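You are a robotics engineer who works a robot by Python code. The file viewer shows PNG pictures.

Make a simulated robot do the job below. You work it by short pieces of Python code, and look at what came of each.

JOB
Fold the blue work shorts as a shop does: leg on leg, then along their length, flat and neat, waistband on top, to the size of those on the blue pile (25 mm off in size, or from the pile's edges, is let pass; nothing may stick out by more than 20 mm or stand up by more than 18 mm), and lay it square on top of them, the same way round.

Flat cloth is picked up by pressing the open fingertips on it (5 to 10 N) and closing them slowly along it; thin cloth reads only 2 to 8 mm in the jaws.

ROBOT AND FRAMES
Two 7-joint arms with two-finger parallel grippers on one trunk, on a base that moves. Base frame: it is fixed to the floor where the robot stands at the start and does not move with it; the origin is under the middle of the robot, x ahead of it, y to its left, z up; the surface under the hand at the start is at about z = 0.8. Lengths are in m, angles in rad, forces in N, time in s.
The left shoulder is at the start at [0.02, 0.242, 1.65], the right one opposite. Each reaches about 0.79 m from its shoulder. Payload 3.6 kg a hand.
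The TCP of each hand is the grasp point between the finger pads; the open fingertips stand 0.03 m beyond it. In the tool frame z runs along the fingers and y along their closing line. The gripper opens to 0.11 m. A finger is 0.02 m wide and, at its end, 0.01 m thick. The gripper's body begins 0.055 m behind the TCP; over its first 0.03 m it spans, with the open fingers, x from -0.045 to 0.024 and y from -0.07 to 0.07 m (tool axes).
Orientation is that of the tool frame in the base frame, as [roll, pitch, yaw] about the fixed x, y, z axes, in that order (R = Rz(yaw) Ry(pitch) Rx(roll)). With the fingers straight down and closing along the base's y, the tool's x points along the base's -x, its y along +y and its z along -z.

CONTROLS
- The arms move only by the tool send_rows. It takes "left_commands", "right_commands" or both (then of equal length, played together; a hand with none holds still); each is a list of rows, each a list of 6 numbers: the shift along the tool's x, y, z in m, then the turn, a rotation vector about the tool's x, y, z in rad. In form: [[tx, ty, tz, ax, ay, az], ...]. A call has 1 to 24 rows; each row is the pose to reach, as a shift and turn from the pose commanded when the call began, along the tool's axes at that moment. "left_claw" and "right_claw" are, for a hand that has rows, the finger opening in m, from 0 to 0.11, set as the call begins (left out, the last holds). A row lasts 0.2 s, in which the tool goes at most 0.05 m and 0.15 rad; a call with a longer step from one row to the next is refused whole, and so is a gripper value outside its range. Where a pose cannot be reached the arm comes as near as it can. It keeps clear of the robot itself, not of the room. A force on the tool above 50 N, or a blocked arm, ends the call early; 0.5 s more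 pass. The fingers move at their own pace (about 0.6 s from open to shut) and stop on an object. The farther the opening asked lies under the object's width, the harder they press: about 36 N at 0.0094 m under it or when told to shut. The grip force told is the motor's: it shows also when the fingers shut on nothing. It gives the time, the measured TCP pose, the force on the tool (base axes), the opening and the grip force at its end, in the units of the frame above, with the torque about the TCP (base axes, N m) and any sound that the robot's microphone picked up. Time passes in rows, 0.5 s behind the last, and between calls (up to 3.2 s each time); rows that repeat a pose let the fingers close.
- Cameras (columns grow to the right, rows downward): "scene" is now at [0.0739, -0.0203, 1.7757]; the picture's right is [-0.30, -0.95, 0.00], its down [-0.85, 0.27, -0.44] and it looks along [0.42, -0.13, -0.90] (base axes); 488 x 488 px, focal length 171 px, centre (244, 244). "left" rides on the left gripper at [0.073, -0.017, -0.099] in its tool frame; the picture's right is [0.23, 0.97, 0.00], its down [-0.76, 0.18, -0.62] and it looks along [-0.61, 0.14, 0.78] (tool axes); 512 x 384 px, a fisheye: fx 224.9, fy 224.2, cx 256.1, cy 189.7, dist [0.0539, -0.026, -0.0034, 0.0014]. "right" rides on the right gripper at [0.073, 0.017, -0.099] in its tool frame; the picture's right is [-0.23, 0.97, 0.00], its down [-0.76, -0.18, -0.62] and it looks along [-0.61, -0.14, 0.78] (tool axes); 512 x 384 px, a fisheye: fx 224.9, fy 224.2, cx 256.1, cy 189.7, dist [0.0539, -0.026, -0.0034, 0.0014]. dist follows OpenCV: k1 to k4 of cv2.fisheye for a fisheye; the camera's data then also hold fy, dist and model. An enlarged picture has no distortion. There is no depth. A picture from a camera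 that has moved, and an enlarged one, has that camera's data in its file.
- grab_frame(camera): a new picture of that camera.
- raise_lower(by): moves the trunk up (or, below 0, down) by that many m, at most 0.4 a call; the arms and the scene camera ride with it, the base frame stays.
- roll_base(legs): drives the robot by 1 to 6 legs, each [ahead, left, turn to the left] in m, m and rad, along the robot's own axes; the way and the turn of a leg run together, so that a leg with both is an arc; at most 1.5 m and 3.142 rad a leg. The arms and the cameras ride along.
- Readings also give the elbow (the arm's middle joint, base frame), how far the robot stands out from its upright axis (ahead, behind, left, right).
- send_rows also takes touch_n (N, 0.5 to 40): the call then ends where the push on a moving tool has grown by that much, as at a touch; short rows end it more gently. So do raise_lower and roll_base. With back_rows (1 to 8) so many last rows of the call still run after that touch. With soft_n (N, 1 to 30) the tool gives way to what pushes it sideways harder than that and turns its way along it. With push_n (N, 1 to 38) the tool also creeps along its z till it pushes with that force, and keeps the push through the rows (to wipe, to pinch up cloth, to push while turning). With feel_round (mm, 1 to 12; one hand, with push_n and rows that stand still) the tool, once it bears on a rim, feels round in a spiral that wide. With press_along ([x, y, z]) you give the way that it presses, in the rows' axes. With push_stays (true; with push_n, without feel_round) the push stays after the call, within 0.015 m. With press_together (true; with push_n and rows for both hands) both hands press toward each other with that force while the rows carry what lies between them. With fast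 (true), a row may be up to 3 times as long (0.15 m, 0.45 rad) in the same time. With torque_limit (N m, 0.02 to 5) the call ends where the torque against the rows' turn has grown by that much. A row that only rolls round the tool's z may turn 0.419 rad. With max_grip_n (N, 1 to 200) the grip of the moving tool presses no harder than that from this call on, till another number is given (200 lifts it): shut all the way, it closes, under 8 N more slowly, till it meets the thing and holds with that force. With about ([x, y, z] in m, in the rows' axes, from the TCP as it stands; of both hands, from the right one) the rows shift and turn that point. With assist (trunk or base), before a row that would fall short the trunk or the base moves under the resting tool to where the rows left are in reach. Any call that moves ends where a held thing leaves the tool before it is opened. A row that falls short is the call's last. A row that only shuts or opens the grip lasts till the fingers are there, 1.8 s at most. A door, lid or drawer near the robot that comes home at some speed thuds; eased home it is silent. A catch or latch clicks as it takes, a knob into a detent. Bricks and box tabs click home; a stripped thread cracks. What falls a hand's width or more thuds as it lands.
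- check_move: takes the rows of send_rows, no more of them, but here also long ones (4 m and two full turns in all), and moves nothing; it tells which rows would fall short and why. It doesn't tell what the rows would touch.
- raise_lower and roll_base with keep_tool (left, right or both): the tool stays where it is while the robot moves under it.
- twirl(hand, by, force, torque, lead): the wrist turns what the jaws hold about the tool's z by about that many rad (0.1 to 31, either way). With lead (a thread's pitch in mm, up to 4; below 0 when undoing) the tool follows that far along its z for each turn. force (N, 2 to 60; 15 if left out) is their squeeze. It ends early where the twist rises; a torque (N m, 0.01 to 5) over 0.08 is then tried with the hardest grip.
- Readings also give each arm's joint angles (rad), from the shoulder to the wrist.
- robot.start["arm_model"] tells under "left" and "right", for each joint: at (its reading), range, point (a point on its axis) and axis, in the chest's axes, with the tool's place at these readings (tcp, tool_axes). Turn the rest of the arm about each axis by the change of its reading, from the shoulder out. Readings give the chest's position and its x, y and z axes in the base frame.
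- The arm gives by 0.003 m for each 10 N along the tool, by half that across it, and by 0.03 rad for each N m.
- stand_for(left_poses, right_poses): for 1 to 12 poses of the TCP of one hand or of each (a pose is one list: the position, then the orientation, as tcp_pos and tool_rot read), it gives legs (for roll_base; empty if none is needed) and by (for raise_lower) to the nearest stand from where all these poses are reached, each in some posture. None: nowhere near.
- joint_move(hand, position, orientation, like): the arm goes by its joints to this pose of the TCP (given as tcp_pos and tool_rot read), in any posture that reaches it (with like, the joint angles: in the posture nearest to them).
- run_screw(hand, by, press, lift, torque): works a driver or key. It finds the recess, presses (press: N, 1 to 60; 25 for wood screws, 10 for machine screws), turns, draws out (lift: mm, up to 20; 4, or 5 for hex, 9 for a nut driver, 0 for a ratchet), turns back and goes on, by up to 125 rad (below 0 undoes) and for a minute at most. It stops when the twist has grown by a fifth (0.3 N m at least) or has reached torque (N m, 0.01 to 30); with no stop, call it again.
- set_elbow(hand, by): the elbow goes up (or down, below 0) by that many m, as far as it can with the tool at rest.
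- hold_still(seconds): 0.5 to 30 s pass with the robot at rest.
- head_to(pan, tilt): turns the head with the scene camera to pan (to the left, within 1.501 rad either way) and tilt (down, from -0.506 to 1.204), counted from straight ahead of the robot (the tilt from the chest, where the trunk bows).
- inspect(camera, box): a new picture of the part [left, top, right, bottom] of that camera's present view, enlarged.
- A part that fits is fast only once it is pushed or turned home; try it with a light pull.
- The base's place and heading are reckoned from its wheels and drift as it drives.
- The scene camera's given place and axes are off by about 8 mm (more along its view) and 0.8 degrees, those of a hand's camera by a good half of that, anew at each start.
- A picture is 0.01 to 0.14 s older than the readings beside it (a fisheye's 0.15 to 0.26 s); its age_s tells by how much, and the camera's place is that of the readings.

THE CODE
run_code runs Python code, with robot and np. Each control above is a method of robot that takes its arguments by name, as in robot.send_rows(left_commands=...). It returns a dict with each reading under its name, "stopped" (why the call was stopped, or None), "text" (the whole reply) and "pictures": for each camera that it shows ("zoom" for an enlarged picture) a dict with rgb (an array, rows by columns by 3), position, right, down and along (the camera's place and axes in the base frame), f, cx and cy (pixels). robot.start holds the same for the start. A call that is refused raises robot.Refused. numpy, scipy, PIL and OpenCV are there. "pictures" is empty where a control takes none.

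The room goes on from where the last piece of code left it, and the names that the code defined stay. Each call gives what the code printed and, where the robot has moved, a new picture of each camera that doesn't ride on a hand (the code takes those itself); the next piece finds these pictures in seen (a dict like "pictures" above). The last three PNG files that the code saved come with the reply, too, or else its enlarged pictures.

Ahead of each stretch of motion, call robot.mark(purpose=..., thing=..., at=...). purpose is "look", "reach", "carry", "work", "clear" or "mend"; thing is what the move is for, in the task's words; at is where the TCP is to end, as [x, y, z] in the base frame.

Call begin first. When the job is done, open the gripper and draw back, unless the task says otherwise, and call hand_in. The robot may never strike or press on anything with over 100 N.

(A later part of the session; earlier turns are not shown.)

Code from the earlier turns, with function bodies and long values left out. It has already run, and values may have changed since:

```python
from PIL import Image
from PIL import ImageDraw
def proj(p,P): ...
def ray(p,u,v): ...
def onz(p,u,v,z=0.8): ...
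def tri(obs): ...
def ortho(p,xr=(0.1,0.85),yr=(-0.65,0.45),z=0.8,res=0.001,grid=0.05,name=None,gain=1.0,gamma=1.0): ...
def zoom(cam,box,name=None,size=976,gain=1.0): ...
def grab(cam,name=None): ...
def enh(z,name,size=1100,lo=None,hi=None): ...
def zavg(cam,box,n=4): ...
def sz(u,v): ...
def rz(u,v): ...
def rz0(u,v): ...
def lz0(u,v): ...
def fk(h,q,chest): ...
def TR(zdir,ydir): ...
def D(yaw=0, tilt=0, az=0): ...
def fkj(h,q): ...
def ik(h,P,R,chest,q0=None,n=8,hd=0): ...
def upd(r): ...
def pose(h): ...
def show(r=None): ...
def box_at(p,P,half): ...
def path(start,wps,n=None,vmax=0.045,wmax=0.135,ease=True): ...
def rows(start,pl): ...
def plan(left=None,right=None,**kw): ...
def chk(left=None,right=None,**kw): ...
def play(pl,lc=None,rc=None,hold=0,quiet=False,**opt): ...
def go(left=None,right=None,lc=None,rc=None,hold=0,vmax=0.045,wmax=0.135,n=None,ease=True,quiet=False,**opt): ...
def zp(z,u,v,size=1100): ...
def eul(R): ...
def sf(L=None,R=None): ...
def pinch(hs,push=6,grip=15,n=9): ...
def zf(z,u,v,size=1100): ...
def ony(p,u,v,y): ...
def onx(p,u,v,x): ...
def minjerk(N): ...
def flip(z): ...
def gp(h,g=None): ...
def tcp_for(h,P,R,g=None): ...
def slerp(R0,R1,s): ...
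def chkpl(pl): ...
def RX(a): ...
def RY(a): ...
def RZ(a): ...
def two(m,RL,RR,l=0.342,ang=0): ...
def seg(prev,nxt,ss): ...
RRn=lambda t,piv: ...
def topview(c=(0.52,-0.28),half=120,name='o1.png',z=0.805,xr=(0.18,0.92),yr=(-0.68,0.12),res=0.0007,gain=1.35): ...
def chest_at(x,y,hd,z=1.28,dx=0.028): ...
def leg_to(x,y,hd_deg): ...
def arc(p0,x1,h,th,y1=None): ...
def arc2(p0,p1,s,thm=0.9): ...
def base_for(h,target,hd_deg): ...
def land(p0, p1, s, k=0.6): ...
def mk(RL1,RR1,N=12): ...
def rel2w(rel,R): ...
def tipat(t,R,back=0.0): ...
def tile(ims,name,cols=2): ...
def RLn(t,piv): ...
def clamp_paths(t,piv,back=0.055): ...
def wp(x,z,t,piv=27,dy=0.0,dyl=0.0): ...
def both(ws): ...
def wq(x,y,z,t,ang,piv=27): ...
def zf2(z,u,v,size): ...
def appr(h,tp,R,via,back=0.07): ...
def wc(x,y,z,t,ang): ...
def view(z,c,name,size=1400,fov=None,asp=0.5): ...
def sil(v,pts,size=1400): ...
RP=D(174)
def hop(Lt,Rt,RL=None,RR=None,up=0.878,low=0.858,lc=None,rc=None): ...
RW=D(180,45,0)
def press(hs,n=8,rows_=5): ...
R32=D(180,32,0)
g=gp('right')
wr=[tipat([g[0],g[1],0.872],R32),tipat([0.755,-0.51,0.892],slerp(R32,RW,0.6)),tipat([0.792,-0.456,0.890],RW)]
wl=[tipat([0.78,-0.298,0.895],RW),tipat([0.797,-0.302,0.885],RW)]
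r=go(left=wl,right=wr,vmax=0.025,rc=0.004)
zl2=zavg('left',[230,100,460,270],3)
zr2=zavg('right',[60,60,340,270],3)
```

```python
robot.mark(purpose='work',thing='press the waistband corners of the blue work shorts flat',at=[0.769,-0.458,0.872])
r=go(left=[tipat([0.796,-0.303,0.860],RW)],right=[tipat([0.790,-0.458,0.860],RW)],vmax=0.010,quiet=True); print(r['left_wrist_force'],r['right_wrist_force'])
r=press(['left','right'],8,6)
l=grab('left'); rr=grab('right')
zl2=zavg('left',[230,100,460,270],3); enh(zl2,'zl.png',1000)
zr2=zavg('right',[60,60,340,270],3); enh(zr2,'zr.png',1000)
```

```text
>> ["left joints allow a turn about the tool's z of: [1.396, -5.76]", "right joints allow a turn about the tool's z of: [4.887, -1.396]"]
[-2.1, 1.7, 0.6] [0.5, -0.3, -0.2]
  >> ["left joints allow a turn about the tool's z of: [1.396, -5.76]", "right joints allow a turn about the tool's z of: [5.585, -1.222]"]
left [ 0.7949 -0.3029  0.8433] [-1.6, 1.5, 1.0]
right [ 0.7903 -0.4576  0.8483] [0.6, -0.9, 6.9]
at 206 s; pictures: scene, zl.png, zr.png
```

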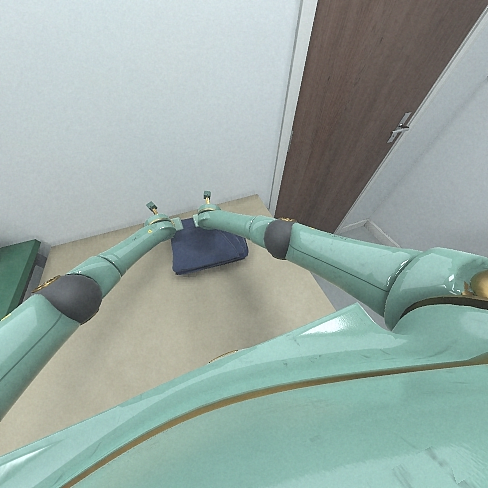

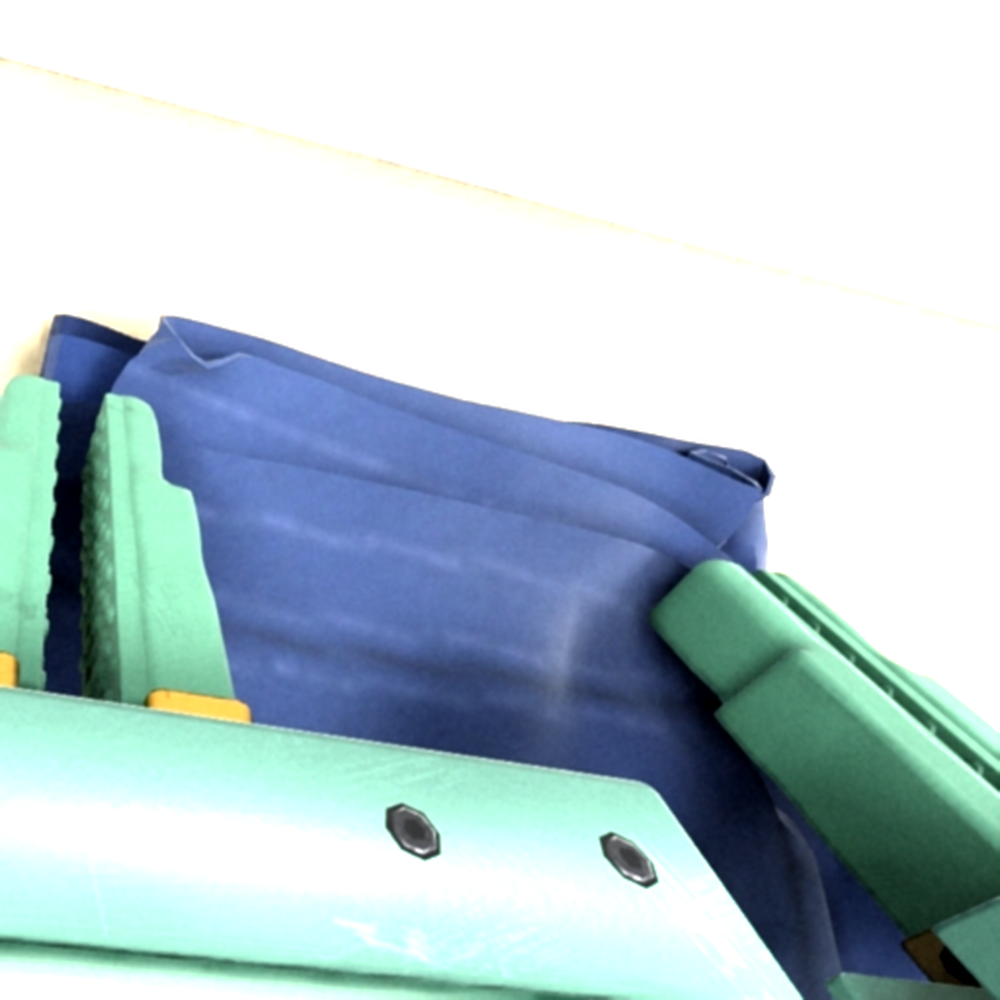

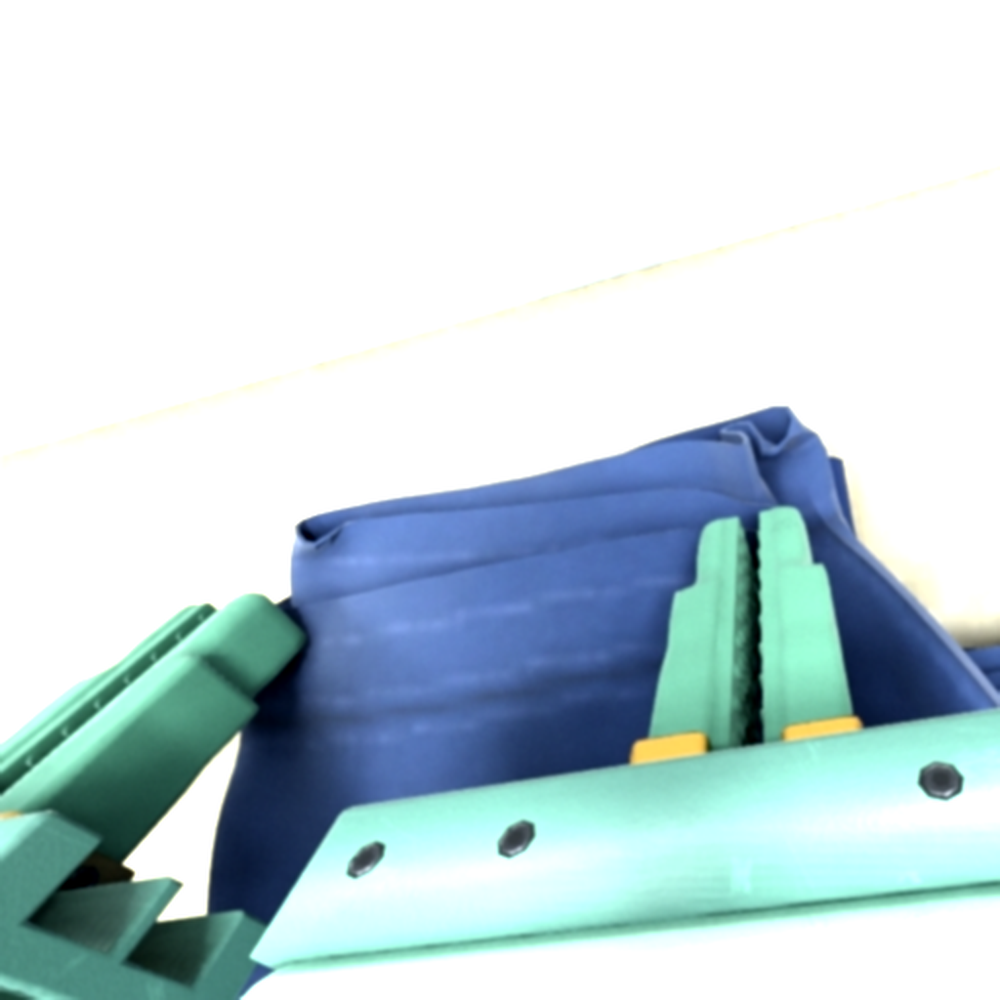

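```python
RLv=D(-90+25,50,-65)
print(RLv.round(2))
PL=np.array([0.615,-0.195,0.856])
camL=PL+RLv@np.array([0.073,-0.017,-0.099]); print('cam',camL,RLv@np.array([-0.61,0.14,0.78]))
def lowest(P,R,gap=0.11):
    pts=[(x,y,0.03) for x in(-0.01,0.01) for y in(-gap/2-0.01,gap/2+0.01)]+[(x,y,z) for x in(-0.045,0.024) for y in(-0.07,0.07) for z in(-0.055,-0.085)]+[(x,y,z) for x in(0.10,) for y in (-0.04,0.04) for z in (-0.08,-0.13)]
    Q=np.array([P+R@np.array(q) for q in pts]); return Q
print(lowest(PL,RLv).round(3))
RRv=RZ(-2)@RRn(64,24); PR=np.array([0.4865,-0.551,0.876])
print(lowest(PR,RRv,0.03).round(3))
g=gp('left'); g2=gp('right')
wl=[tipat([g[0],g[1],0.885],RW),(np.array([0.72,-0.25,0.93]),slerp(RW,RLv,0.35)),(np.array([0.64,-0.195,0.90]),slerp(RW,RLv,0.85)),(PL,RLv)]
wr=[tipat([g2[0],g2[1],0.888],RW),(np.array([0.68,-0.50,0.945]),slerp(RW,RRv,0.25)),(np.array([0.52,-0.551,0.93]),slerp(RW,RRv,0.8)),(PR,RRv)]
chk(left=wl,right=wr)
pl=plan(wl,wr)
for h in pl:
    for P,R in pl[h]:
        Q=lowest(P,R,0.11 if h=='left' else 0.03)
        m=(Q[:,0]>0.53)&(Q[:,1]<-0.265)&(Q[:,1]>-0.6)
        print(h,P.round(3),'min z',Q[:,2].min().round(3),'over pack',Q[m,2].min().round(3) if m.any() else None)
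```

```text
[[-0.27  0.91  0.32]
 [ 0.58  0.42 -0.69]
 [-0.77  0.   -0.64]]
cam [ 0.54771135 -0.09092445  0.86371473] [ 0.54511251 -0.83772932 -0.03408723]
[[ 0.569 -0.249  0.844]
 [ 0.686 -0.194  0.844]
 [ 0.563 -0.237  0.829]
 [ 0.681 -0.183  0.829]
 [ 0.546 -0.213  0.926]
 [ 0.536 -0.192  0.945]
 [ 0.673 -0.153  0.926]
 [ 0.663 -0.133  0.945]
 [ 0.527 -0.172  0.873]
 [ 0.518 -0.152  0.892]
 [ 0.654 -0.113  0.873]
 [ 0.644 -0.092  0.892]
 [ 0.526 -0.098  0.831]
 [ 0.509 -0.063  0.863]
 [ 0.598 -0.064  0.831]
 [ 0.582 -0.03   0.863]]
[[ 0.519 -0.531  0.888]
 [ 0.497 -0.53   0.843]
 [ 0.526 -0.549  0.885]
 [ 0.504 -0.549  0.84 ]
 [ 0.456 -0.531  0.969]
 [ 0.431 -0.543  0.981]
 [ 0.395 -0.529  0.843]
 [ 0.37  -0.54   0.855]
 [ 0.479 -0.595  0.957]
 [ 0.454 -0.606  0.969]
 [ 0.418 -0.593  0.831]
 [ 0.393 -0.604  0.843]
 [ 0.471 -0.674  0.926]
 [ 0.429 -0.693  0.946]
 [ 0.436 -0.673  0.854]
 [ 0.394 -0.692  0.874]]
19 rows: every row is in reach
left [ 0.774 -0.303  0.898] min z 0.869 over pack 0.87
left [ 0.772 -0.301  0.912] min z 0.879 over pack 0.887
left [ 0.766 -0.295  0.919] min z 0.88 over pack 0.899
left [ 0.757 -0.285  0.924] min z 0.879 over pack 0.909
left [ 0.746 -0.274  0.927] min z 0.878 over pack 0.917
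left [ 0.734 -0.263  0.929] min z 0.877 over pack 0.923
left [ 0.723 -0.253  0.93 ] min z 0.875 over pack 0.927
left [ 0.714 -0.245  0.93 ] min z 0.873 over pack 0.93
left [ 0.705 -0.236  0.929] min z 0.872 over pack 0.931
left [ 0.695 -0.228  0.927] min z 0.87 over pack 0.93
left [ 0.686 -0.219  0.924] min z 0.867 over pack None
left [ 0.677 -0.212  0.921] min z 0.864 over pack None
left [ 0.668 -0.205  0.916] min z 0.862 over pack None
left [ 0.658 -0.2    0.911] min z 0.86 over pack None
left [ 0.649 -0.196  0.906] min z 0.858 over pack None
left [ 0.639 -0.195  0.899] min z 0.857 over pack None
left [ 0.63  -0.195  0.886] min z 0.849 over pack None
left [ 0.62  -0.195  0.866] min z 0.836 over pack None
left [ 0.615 -0.195  0.856] min z 0.829 over pack None
right [ 0.769 -0.458  0.892] min z 0.863 over pack 0.863
right [ 0.768 -0.458  0.914] min z 0.885 over pack 0.885
right [ 0.753 -0.466  0.927] min z 0.896 over pack 0.896
right [ 0.728 -0.478  0.937] min z 0.904 over pack 0.904
right [ 0.701 -0.491  0.943] min z 0.909 over pack 0.909
right [ 0.678 -0.501  0.945] min z 0.909 over pack 0.909
right [ 0.658 -0.508  0.945] min z 0.908 over pack 0.908
right [ 0.639 -0.516  0.944] min z 0.906 over pack 0.906
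right [ 0.62  -0.524  0.943] min z 0.905 over pack 0.905
right [ 0.601 -0.531  0.942] min z 0.903 over pack 0.903
right [ 0.583 -0.537  0.941] min z 0.901 over pack 0.901
right [ 0.566 -0.543  0.939] min z 0.899 over pack 0.899
right [ 0.55  -0.547  0.936] min z 0.897 over pack 0.897
right [ 0.535 -0.55   0.934] min z 0.895 over pack 0.895
right [ 0.522 -0.551  0.93 ] min z 0.893 over pack 0.893
right [ 0.51  -0.551  0.923] min z 0.886 over pack 0.93
right [ 0.5   -0.551  0.907] min z 0.867 over pack 0.915
right [ 0.491 -0.551  0.886] min z 0.843 over pack None
right [ 0.486 -0.551  0.876] min z 0.831 over pack None
at 206 s; pictures: scene
```

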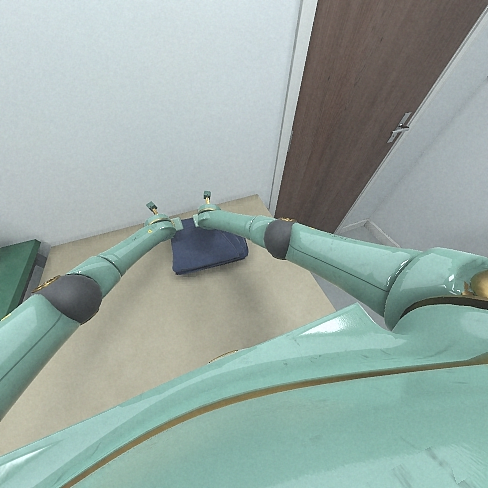

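```python
PL=np.array([0.615,-0.185,0.856])
wl=[tipat([g[0],g[1],0.885],RW),(np.array([0.72,-0.245,0.93]),slerp(RW,RLv,0.35)),(np.array([0.64,-0.187,0.90]),slerp(RW,RLv,0.85)),(PL,RLv)]
pl=plan(wl,wr)
robot.mark(purpose='clear',thing='blue work shorts',at=[0.4865,-0.551,0.876])
r=play({h:v[:3] for h,v in pl.items()},quiet=True)
robot.mark(purpose='look',thing='height of the folded blue work shorts on the pile',at=[0.615,-0.185,0.856])
r=play({h:v[3:] for h,v in pl.items()},lc=0.11,rc=0.03)
p=grab('scene'); l=grab('left','l.png'); rr=grab('right')
zs3=zavg('scene',box_at(p,[0.68,-0.42,0.85],48),6); enh(zs3,'zs.png',1100)
zr3=zavg('right',[140,0,330,230],5); vr3=view(zr3,[0.64,-0.47,0.845],'vr.png',1400,70,0.4)
```

```text
>> ["left joints allow a turn about the tool's z of: [1.571, -5.061]", "right joints allow a turn about the tool's z of: [3.142, -1.92]"]
  >> ["left joints allow a turn about the tool's z of: [2.094, -4.014]", "right joints allow a turn about the tool's z of: [2.618, -4.363]"]
stopped: None
left [ 0.6149 -0.1853  0.8549] z [ 0.33 -0.69 -0.64] y [0.91 0.42 0.  ] F [-1.0, 1.3, -1.4] gap 0.1099 grip 0.1 q [ 0.48  0.58 -0.56  1.3   1.78 -1.08 -0.88] el [0.28 0.01 1.04]
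right [ 0.4869 -0.5509  0.8755] z [ 0.83  0.37 -0.4 ] y [-0.44  0.02 -0.9 ] F [0.9, 0.0, -0.4] gap 0.0301 grip 0.0 q [-0.19  0.52 -0.48  1.99 -0.02 -0.43 -0.78] el [ 0.09 -0.77  1.  ]
t 211.0 base [0.0942, -0.3909, -0.019] chest [0.1221, -0.387, 1.2783] [0.9968, -0.0159, -0.0783]
at 211 s; pictures: scene, l.png, zs.png, vr.png
```

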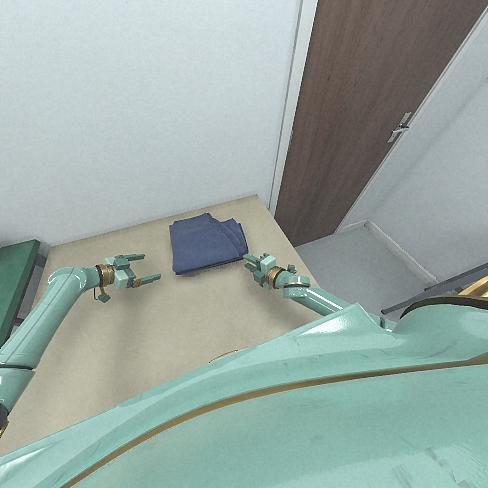

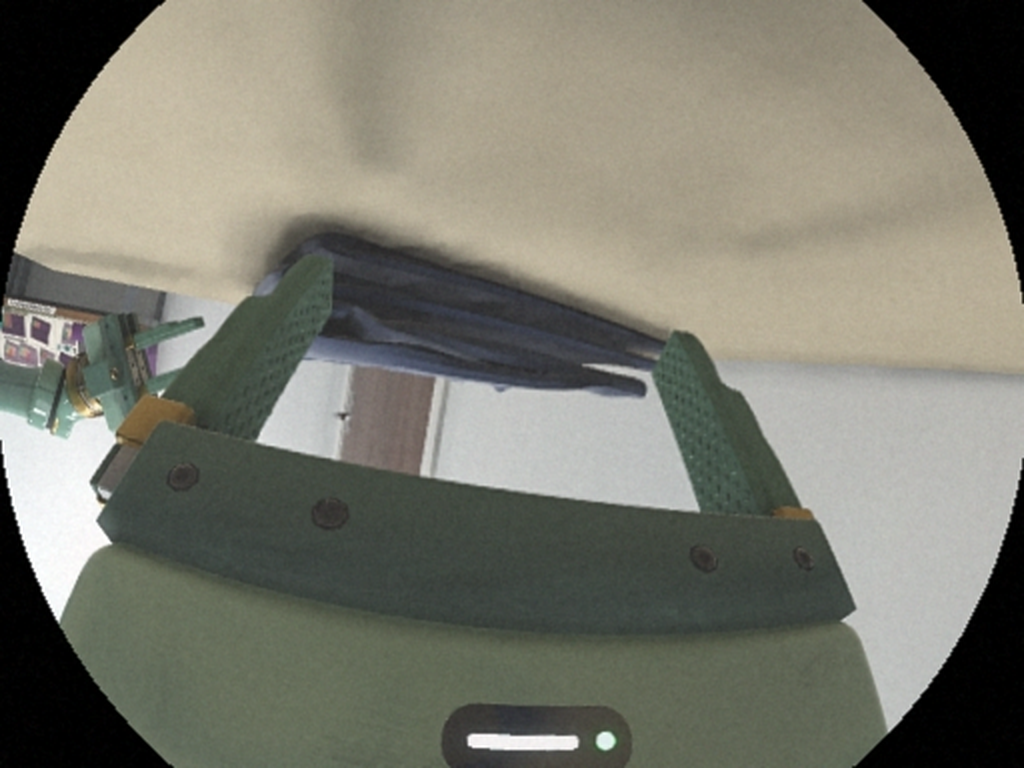

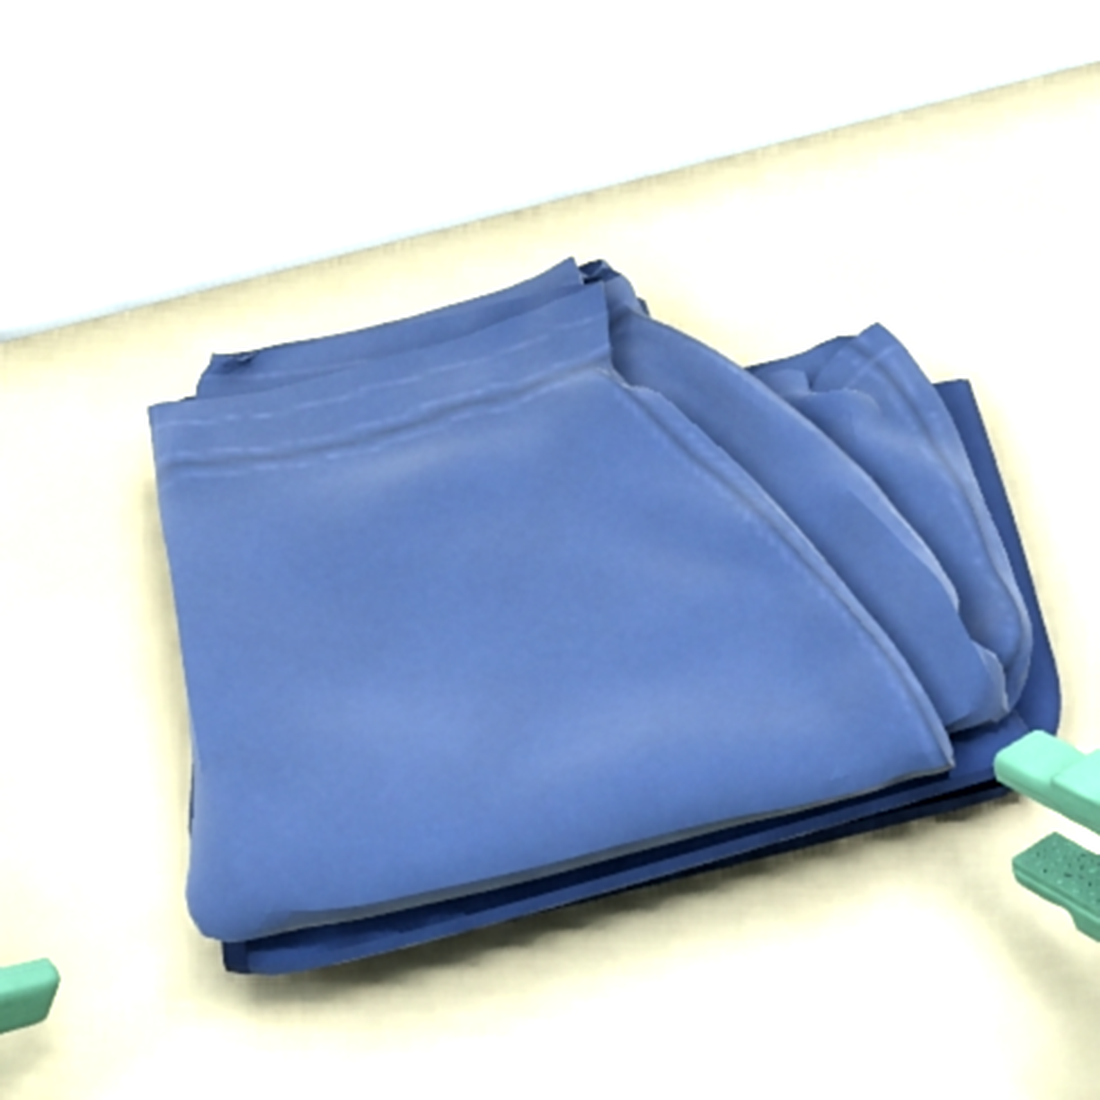

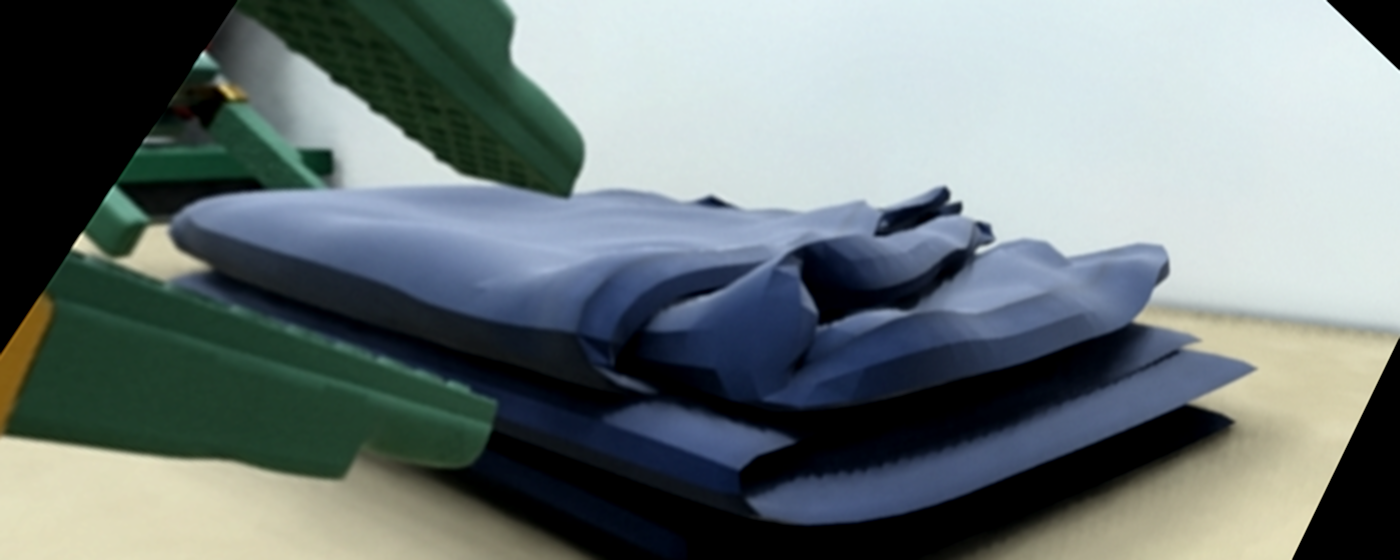

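```python
zl3=zavg('left',[140,70,340,270],6)
c=np.array([0.70,-0.36,zl3['position'][2]])
print(zl3['position'],zr3['position'])
vl3=view(zl3,c,'vl.png',1500,50,0.36)
I=Image.open('vl.png').convert('RGB'); Dd=ImageDraw.Draw(I)
for z in (0.80,0.83,0.85,0.86,0.87):
    a=proj(vl3,[0.575,-0.285,z]); b=proj(vl3,[0.82,-0.295,z]); Dd.line([tuple(a),tuple(b)],fill=(255,60,60),width=1); Dd.text(tuple(b),str(z),fill=(255,0,0))
I.save('vl_g.png')
```

```text
[ 0.5475 -0.0819  0.862 ] [ 0.4213 -0.6559  0.8864]
at 211 s; pictures: vl.png, vl_g.png
```

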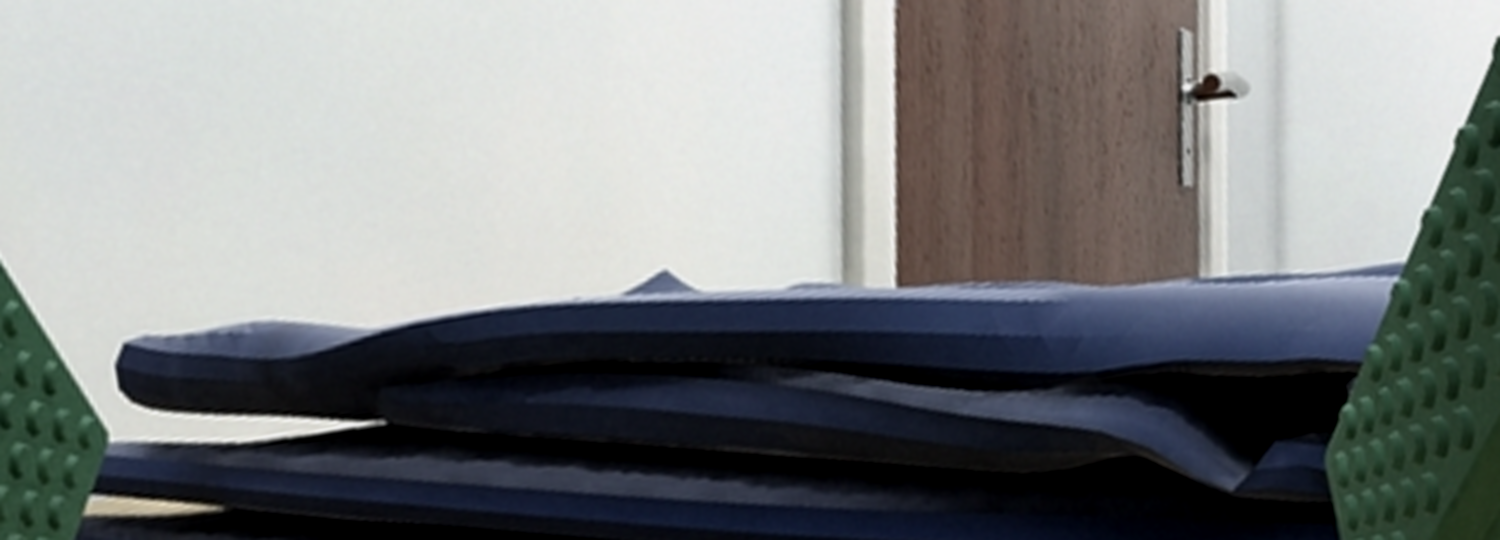

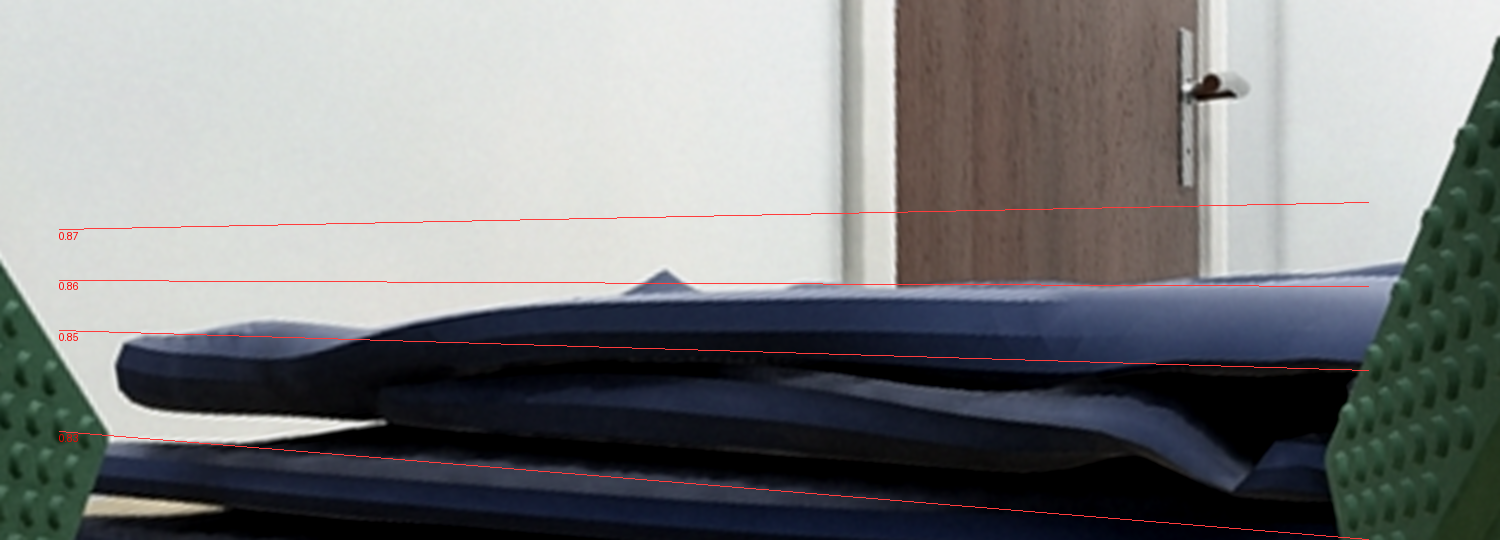

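```python
I1=ortho(zs3,(0.50,0.87),(-0.64,-0.22),0.855,0.0004,0.02,gain=1.5)
I2=ortho(zs3,(0.50,0.87),(-0.64,-0.22),0.826,0.0004,0.02,gain=2.0)
I1.save('o1.png'); I2.save('o2.png')
print('waist peak',tri([zp(zs3,603,283),(vl3,665,270),(vr3,945,187)]))
print('inner fold pk',tri([zp(zs3,985,650),(vr3,795,255)]))
print('hem corner',tri([zp(zs3,877,324),(vr3,1163,247)]))
print('pile hem corner',tri([zp(zs3,968,381),(vr3,1256,369)]))
print('waist L',tri([zp(zs3,150,408),(vl3,120,350)]))
print('fold R',tri([zp(zs3,950,768),(vr3,612,368)]))
```

```text
waist peak (array([ 0.79000553, -0.4696728 ,  0.86456682]), [0.0026, 0.0033, 0.0019])
inner fold pk (array([ 0.5751236 , -0.54723677,  0.86345922]), [0.0013, 0.0013])
hem corner (array([ 0.74483758, -0.56572154,  0.852105  ]), [0.0012, 0.0012])
pile hem corner (array([ 0.72895466, -0.59727485,  0.82185505]), [0.0005, 0.0005])
waist L (array([ 0.80210561, -0.29160826,  0.84869571]), [0.003, 0.003])
fold R (array([ 0.54828939, -0.52402954,  0.84239518]), [0.0021, 0.0021])
at 211 s; pictures: o1.png, o2.png
```

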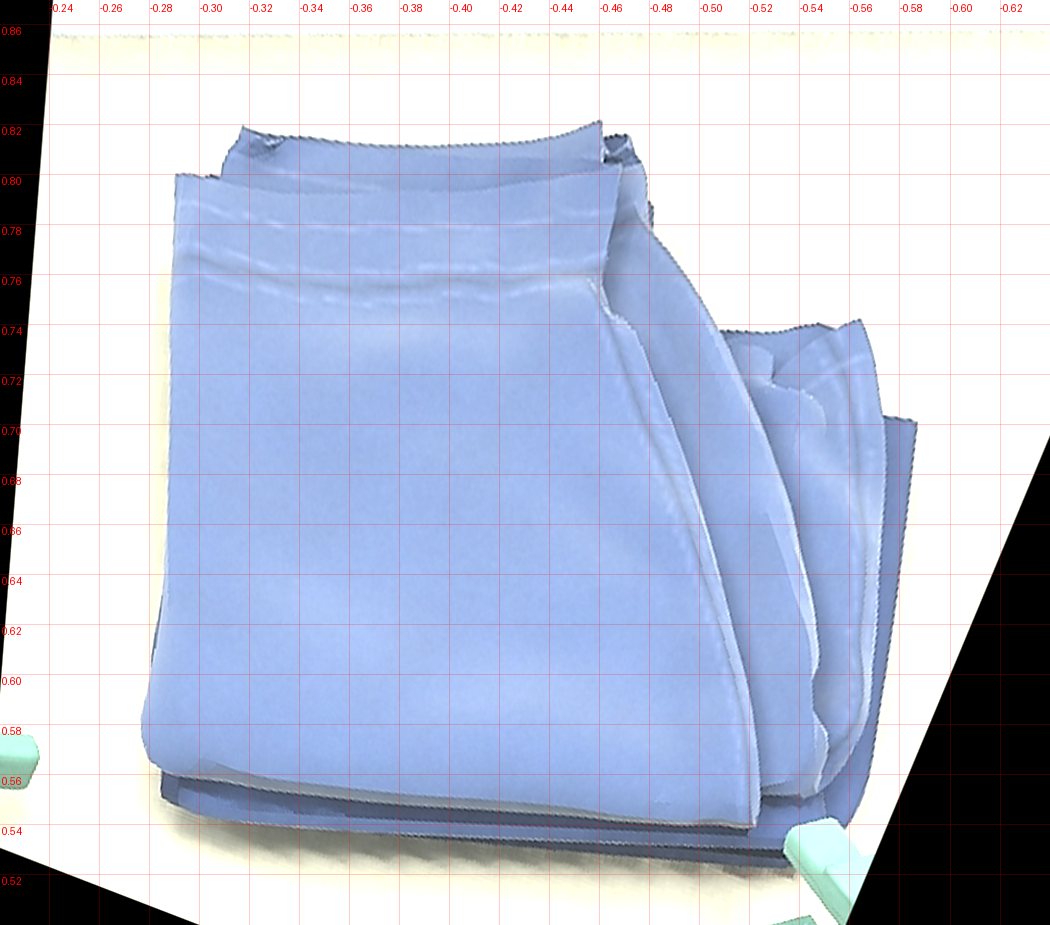

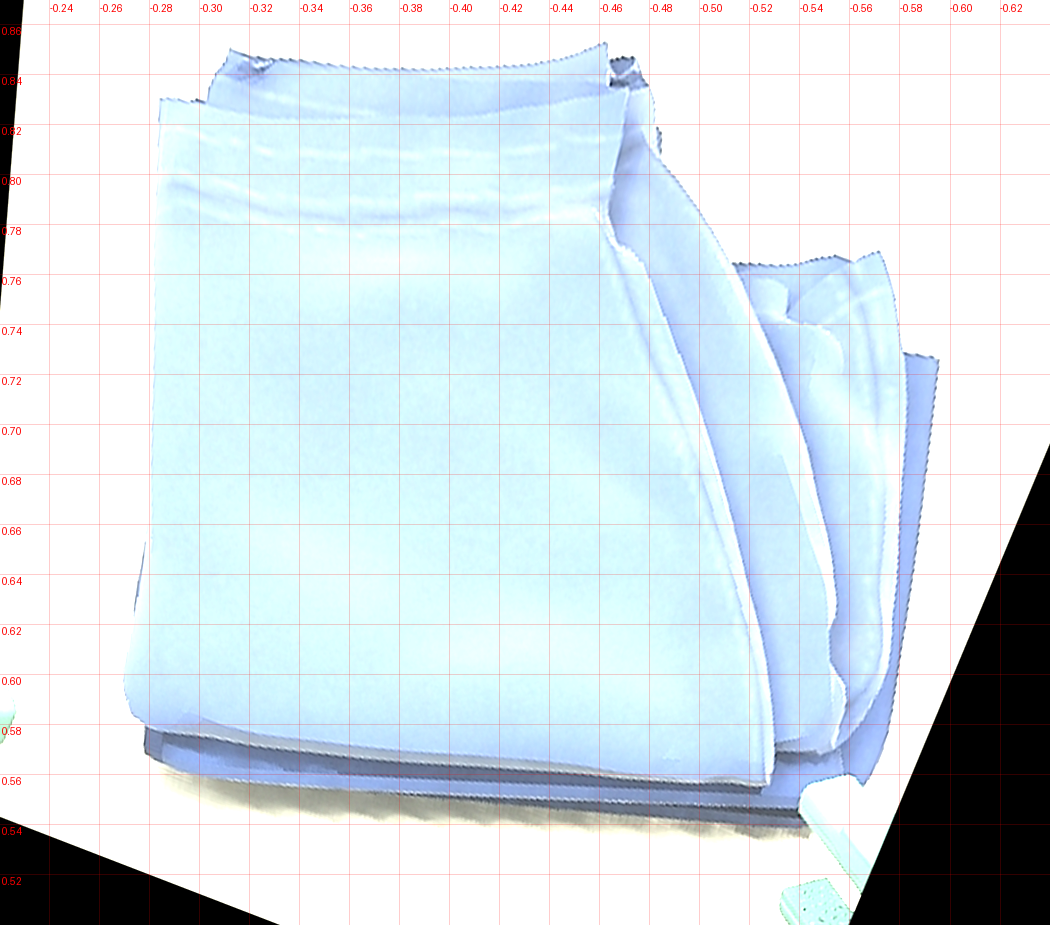

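```python
cam0=zl3['position'].copy(); P0,R0=pose('left')
Rz=RZ(-8); PL2=cam0+Rz@(P0-cam0)+np.array([0,0.004,0]); RLv2=Rz@R0
wr=[(np.array([0.51,-0.545,0.925]),slerp(pose('right')[1],RP,0.45)),tipat([0.574,-0.526,0.885],RP)]
wl=[(PL2,RLv2)]
chk(left=wl,right=wr)
robot.mark(purpose='reach',thing='raised inner corner of the cross fold of the blue work shorts',at=[0.574,-0.526,0.915])
r=go(left=wl,right=wr)
def side(name='vl.png',n=5):
    z=zavg('left',[150,60,370,280],n)
    v=view(z,[0.675,-0.36,z['position'][2]],None,1500,50,0.26)
    I=enh(v,None,1500).convert('RGB'); Dd=ImageDraw.Draw(I); Dd.line([(0,v['cy']),(1500,v['cy'])],fill=(255,60,60)); 
    if name: I.save(name)
    return v,I
v0,I0=side(); print(v0['position'])
rr=grab('right','r.png')
```

```text
13 rows: every row is in reach
  >> ["left joints allow a turn about the tool's z of: [2.094, -4.538]", "right joints allow a turn about the tool's z of: [4.538, -1.396]"]
stopped: None
left [ 0.5997 -0.1894  0.8551] z [ 0.23 -0.73 -0.64] y [0.96 0.3  0.  ] F [-1.2, 1.1, -2.4] gap 0.1099 grip 0.2 q [ 0.5   0.58 -0.56  1.27  1.88 -1.2  -0.96] el [0.28 0.01 1.04]
right [ 0.5739 -0.5251  0.9149] z [ 0. -0. -1.] y [-0.1 -1.   0. ] F [0.6, -0.4, 0.4] gap 0.0301 grip 0.0 q [ 1.06  0.45 -1.25  1.5   1.65 -1.9  -1.49] el [ 0.38 -0.74  1.12]
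t 214.0 base [0.0942, -0.3909, -0.019] chest [0.1221, -0.3868, 1.2786] [0.9968, -0.016, -0.0782]
[ 0.5473 -0.0778  0.8626]
at 214 s; pictures: scene, vl.png, r.png
```

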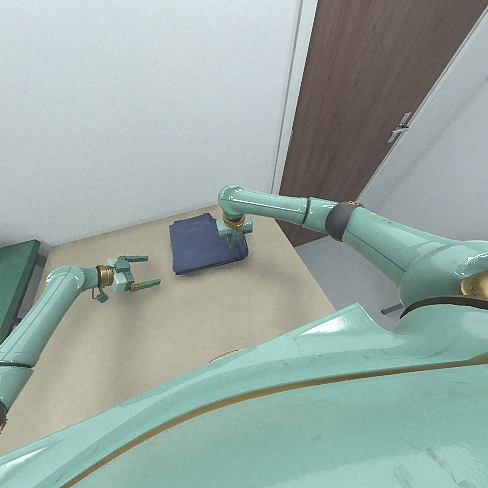

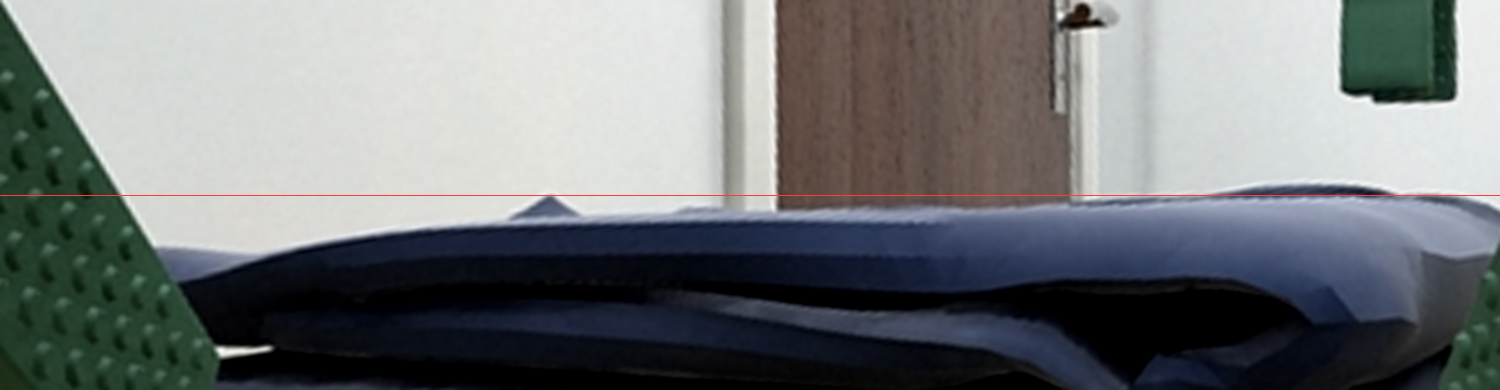

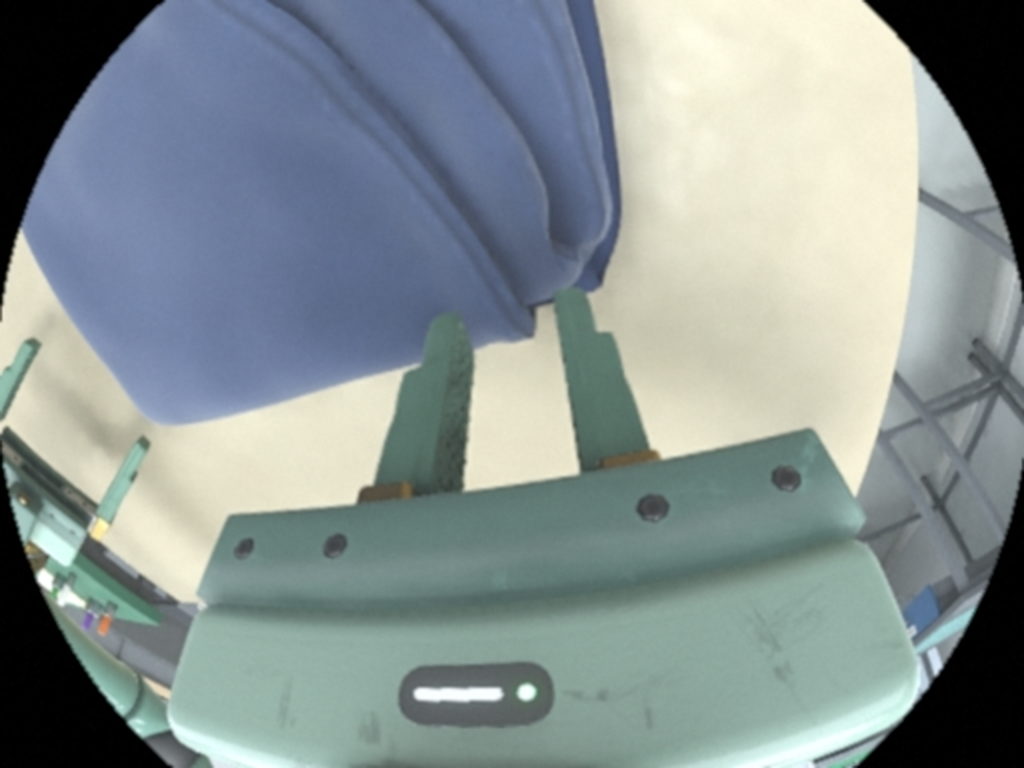

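```python
robot.mark(purpose='work',thing='press the cross fold of the blue work shorts flat',at=[0.575,-0.526,0.873])
r=go(right=[tipat([0.575,-0.526,0.853],RP)],vmax=0.012,quiet=True)
r=play({'right':[pose('right')]*8},push_n=18,quiet=True); print(gp('right'),r['right_wrist_force'])
v1,I1=side(None,3)
g=gp('right')
r=go(right=[tipat([g[0],g[1],0.872],RP),tipat([0.566,-0.50,0.882],RP),tipat([0.557,-0.478,0.878],RP)],vmax=0.016,quiet=True)
v2,I2=side(None,3)
tile([I0,I1,I2],'vl.png',1)
rr=grab('right','r.png')
```

```text
>> ["right joints allow a turn about the tool's z of: [4.538, -1.396]"]
  >> ["right joints allow a turn about the tool's z of: [4.538, -1.396]"]
[ 0.57557691 -0.52565989  0.84130148] [-2.7, -1.8, 17.6]
  >> ["right joints allow a turn about the tool's z of: [4.363, -1.571]"]
at 219 s; pictures: scene, vl.png, r.png
```

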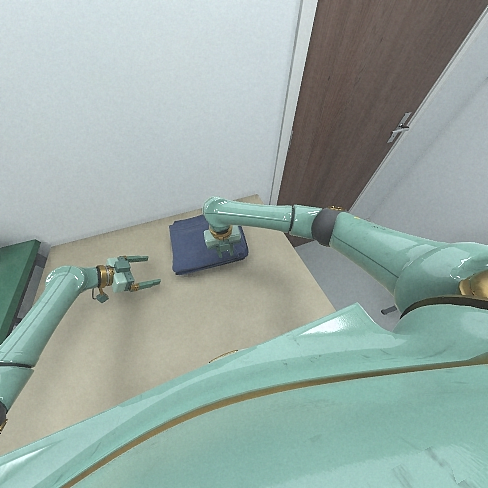

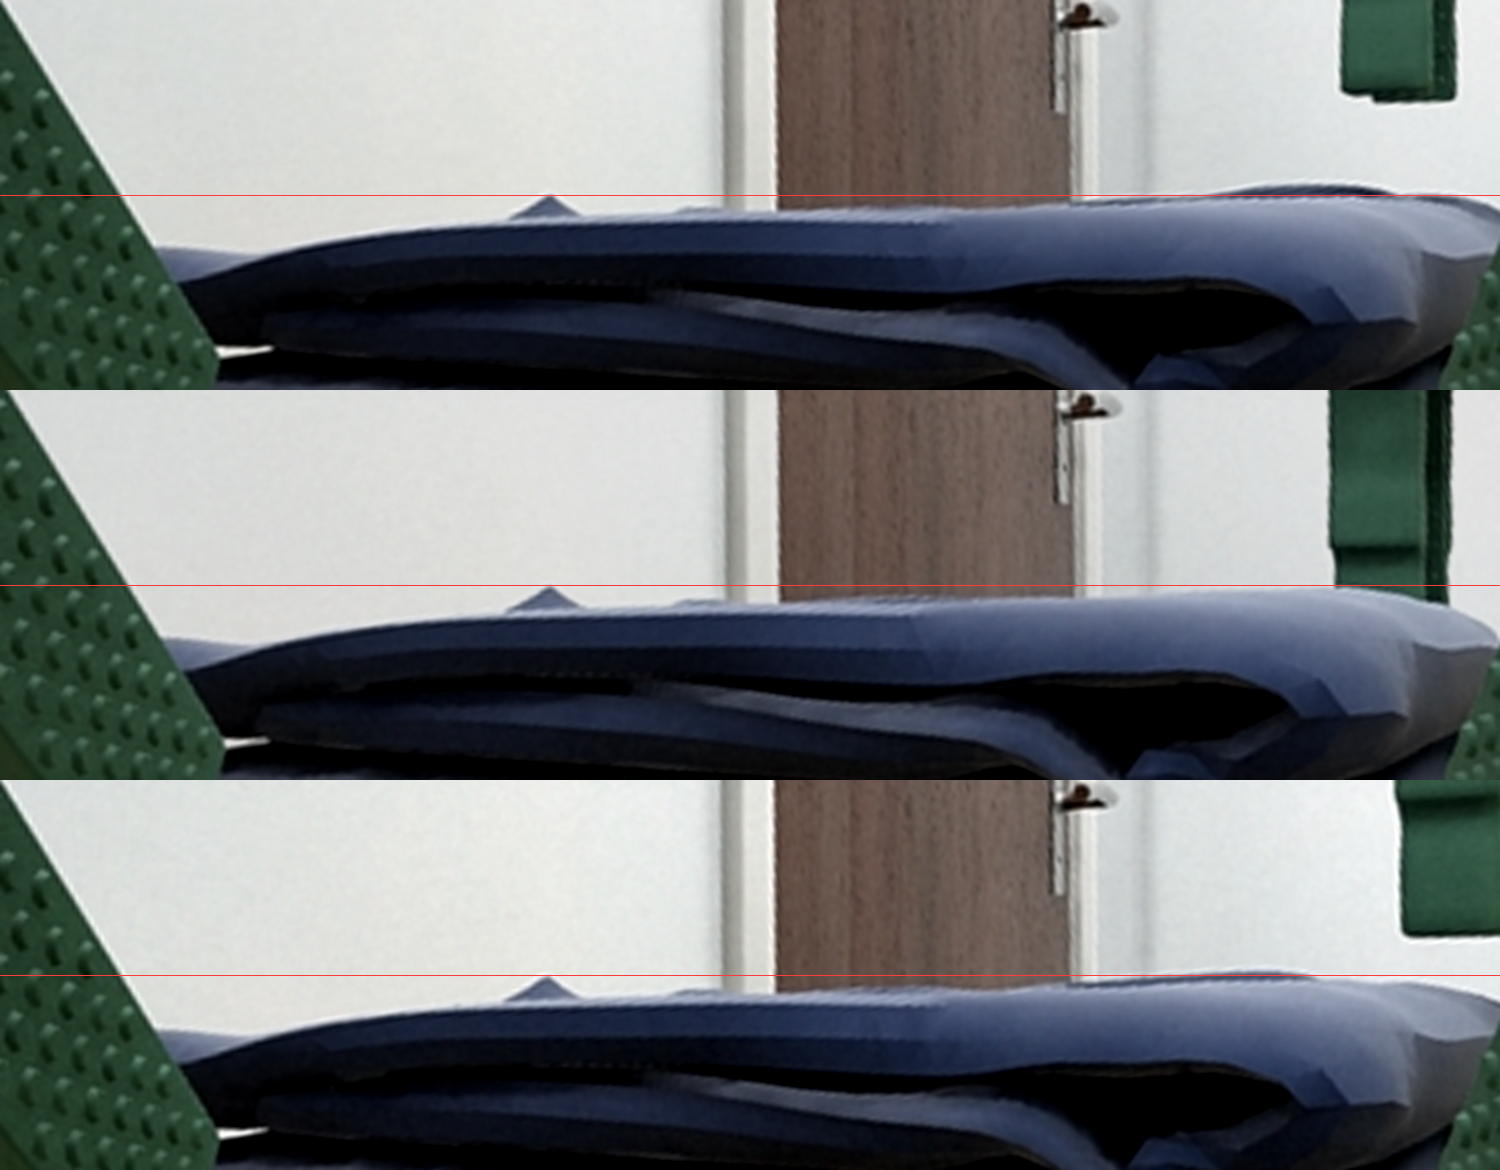

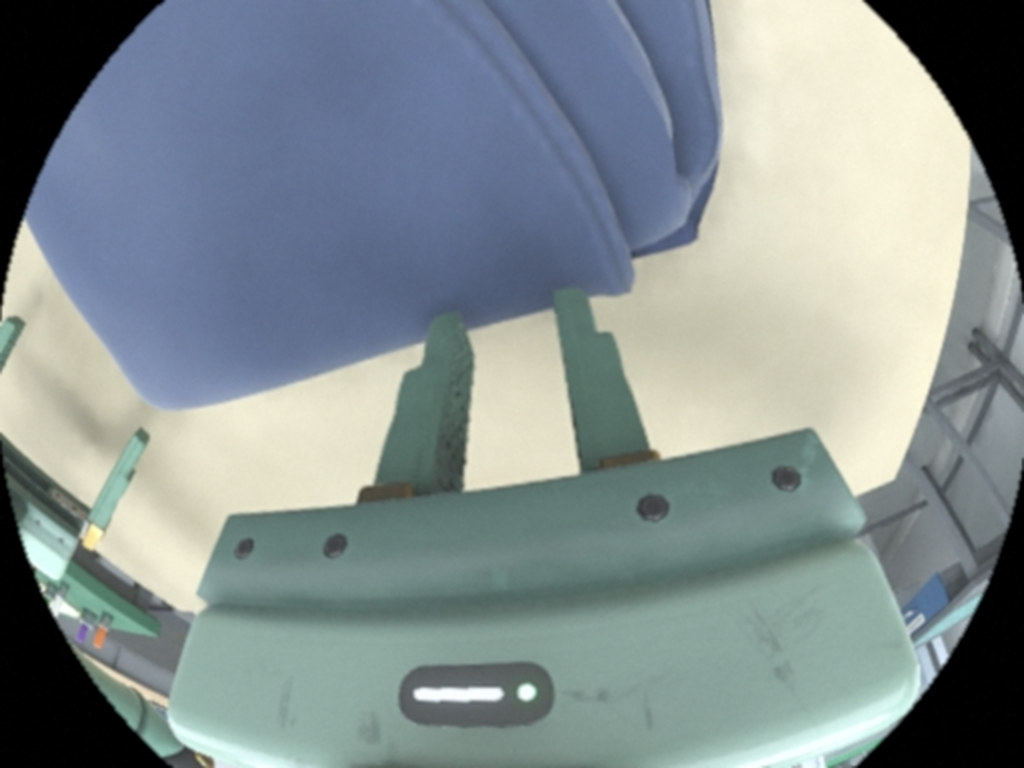

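```python
for u,v in [(250,395),(400,350),(520,318),(627,293),(697,240)]: print(onz(rr,u/2,v/2,0.853).round(3))
robot.mark(purpose='work',thing='press the cross fold of the blue work shorts flat',at=[0.559,-0.478,0.873])
r=go(right=[tipat([0.559,-0.478,0.851],RP)],vmax=0.012,quiet=True)
r=play({'right':[pose('right')]*8},push_n=20,quiet=True); print(gp('right'),r['right_wrist_force'])
v3,I3=side(None,3)
g=gp('right')
r=go(right=[tipat([g[0],g[1],0.870],RP),tipat([0.562,-0.44,0.882],RP),tipat([0.564,-0.40,0.878],RP)],vmax=0.02,quiet=True)
v4,I4=side(None,3)
tile([I2,I3,I4],'vl.png',1)
rr=grab('right','r.png')
```

```text
[ 0.551 -0.346  0.853]
[ 0.547 -0.428  0.853]
[ 0.545 -0.478  0.853]
[ 0.542 -0.519  0.853]
[ 0.555 -0.548  0.853]
  >> ["right joints allow a turn about the tool's z of: [4.363, -1.396]"]
  >> ["right joints allow a turn about the tool's z of: [4.538, -1.396]"]
[ 0.56017629 -0.47643897  0.84350053] [0.8, -0.4, 19.8]
  >> ["right joints allow a turn about the tool's z of: [4.363, -1.571]"]
at 223 s; pictures: scene, vl.png, r.png
```

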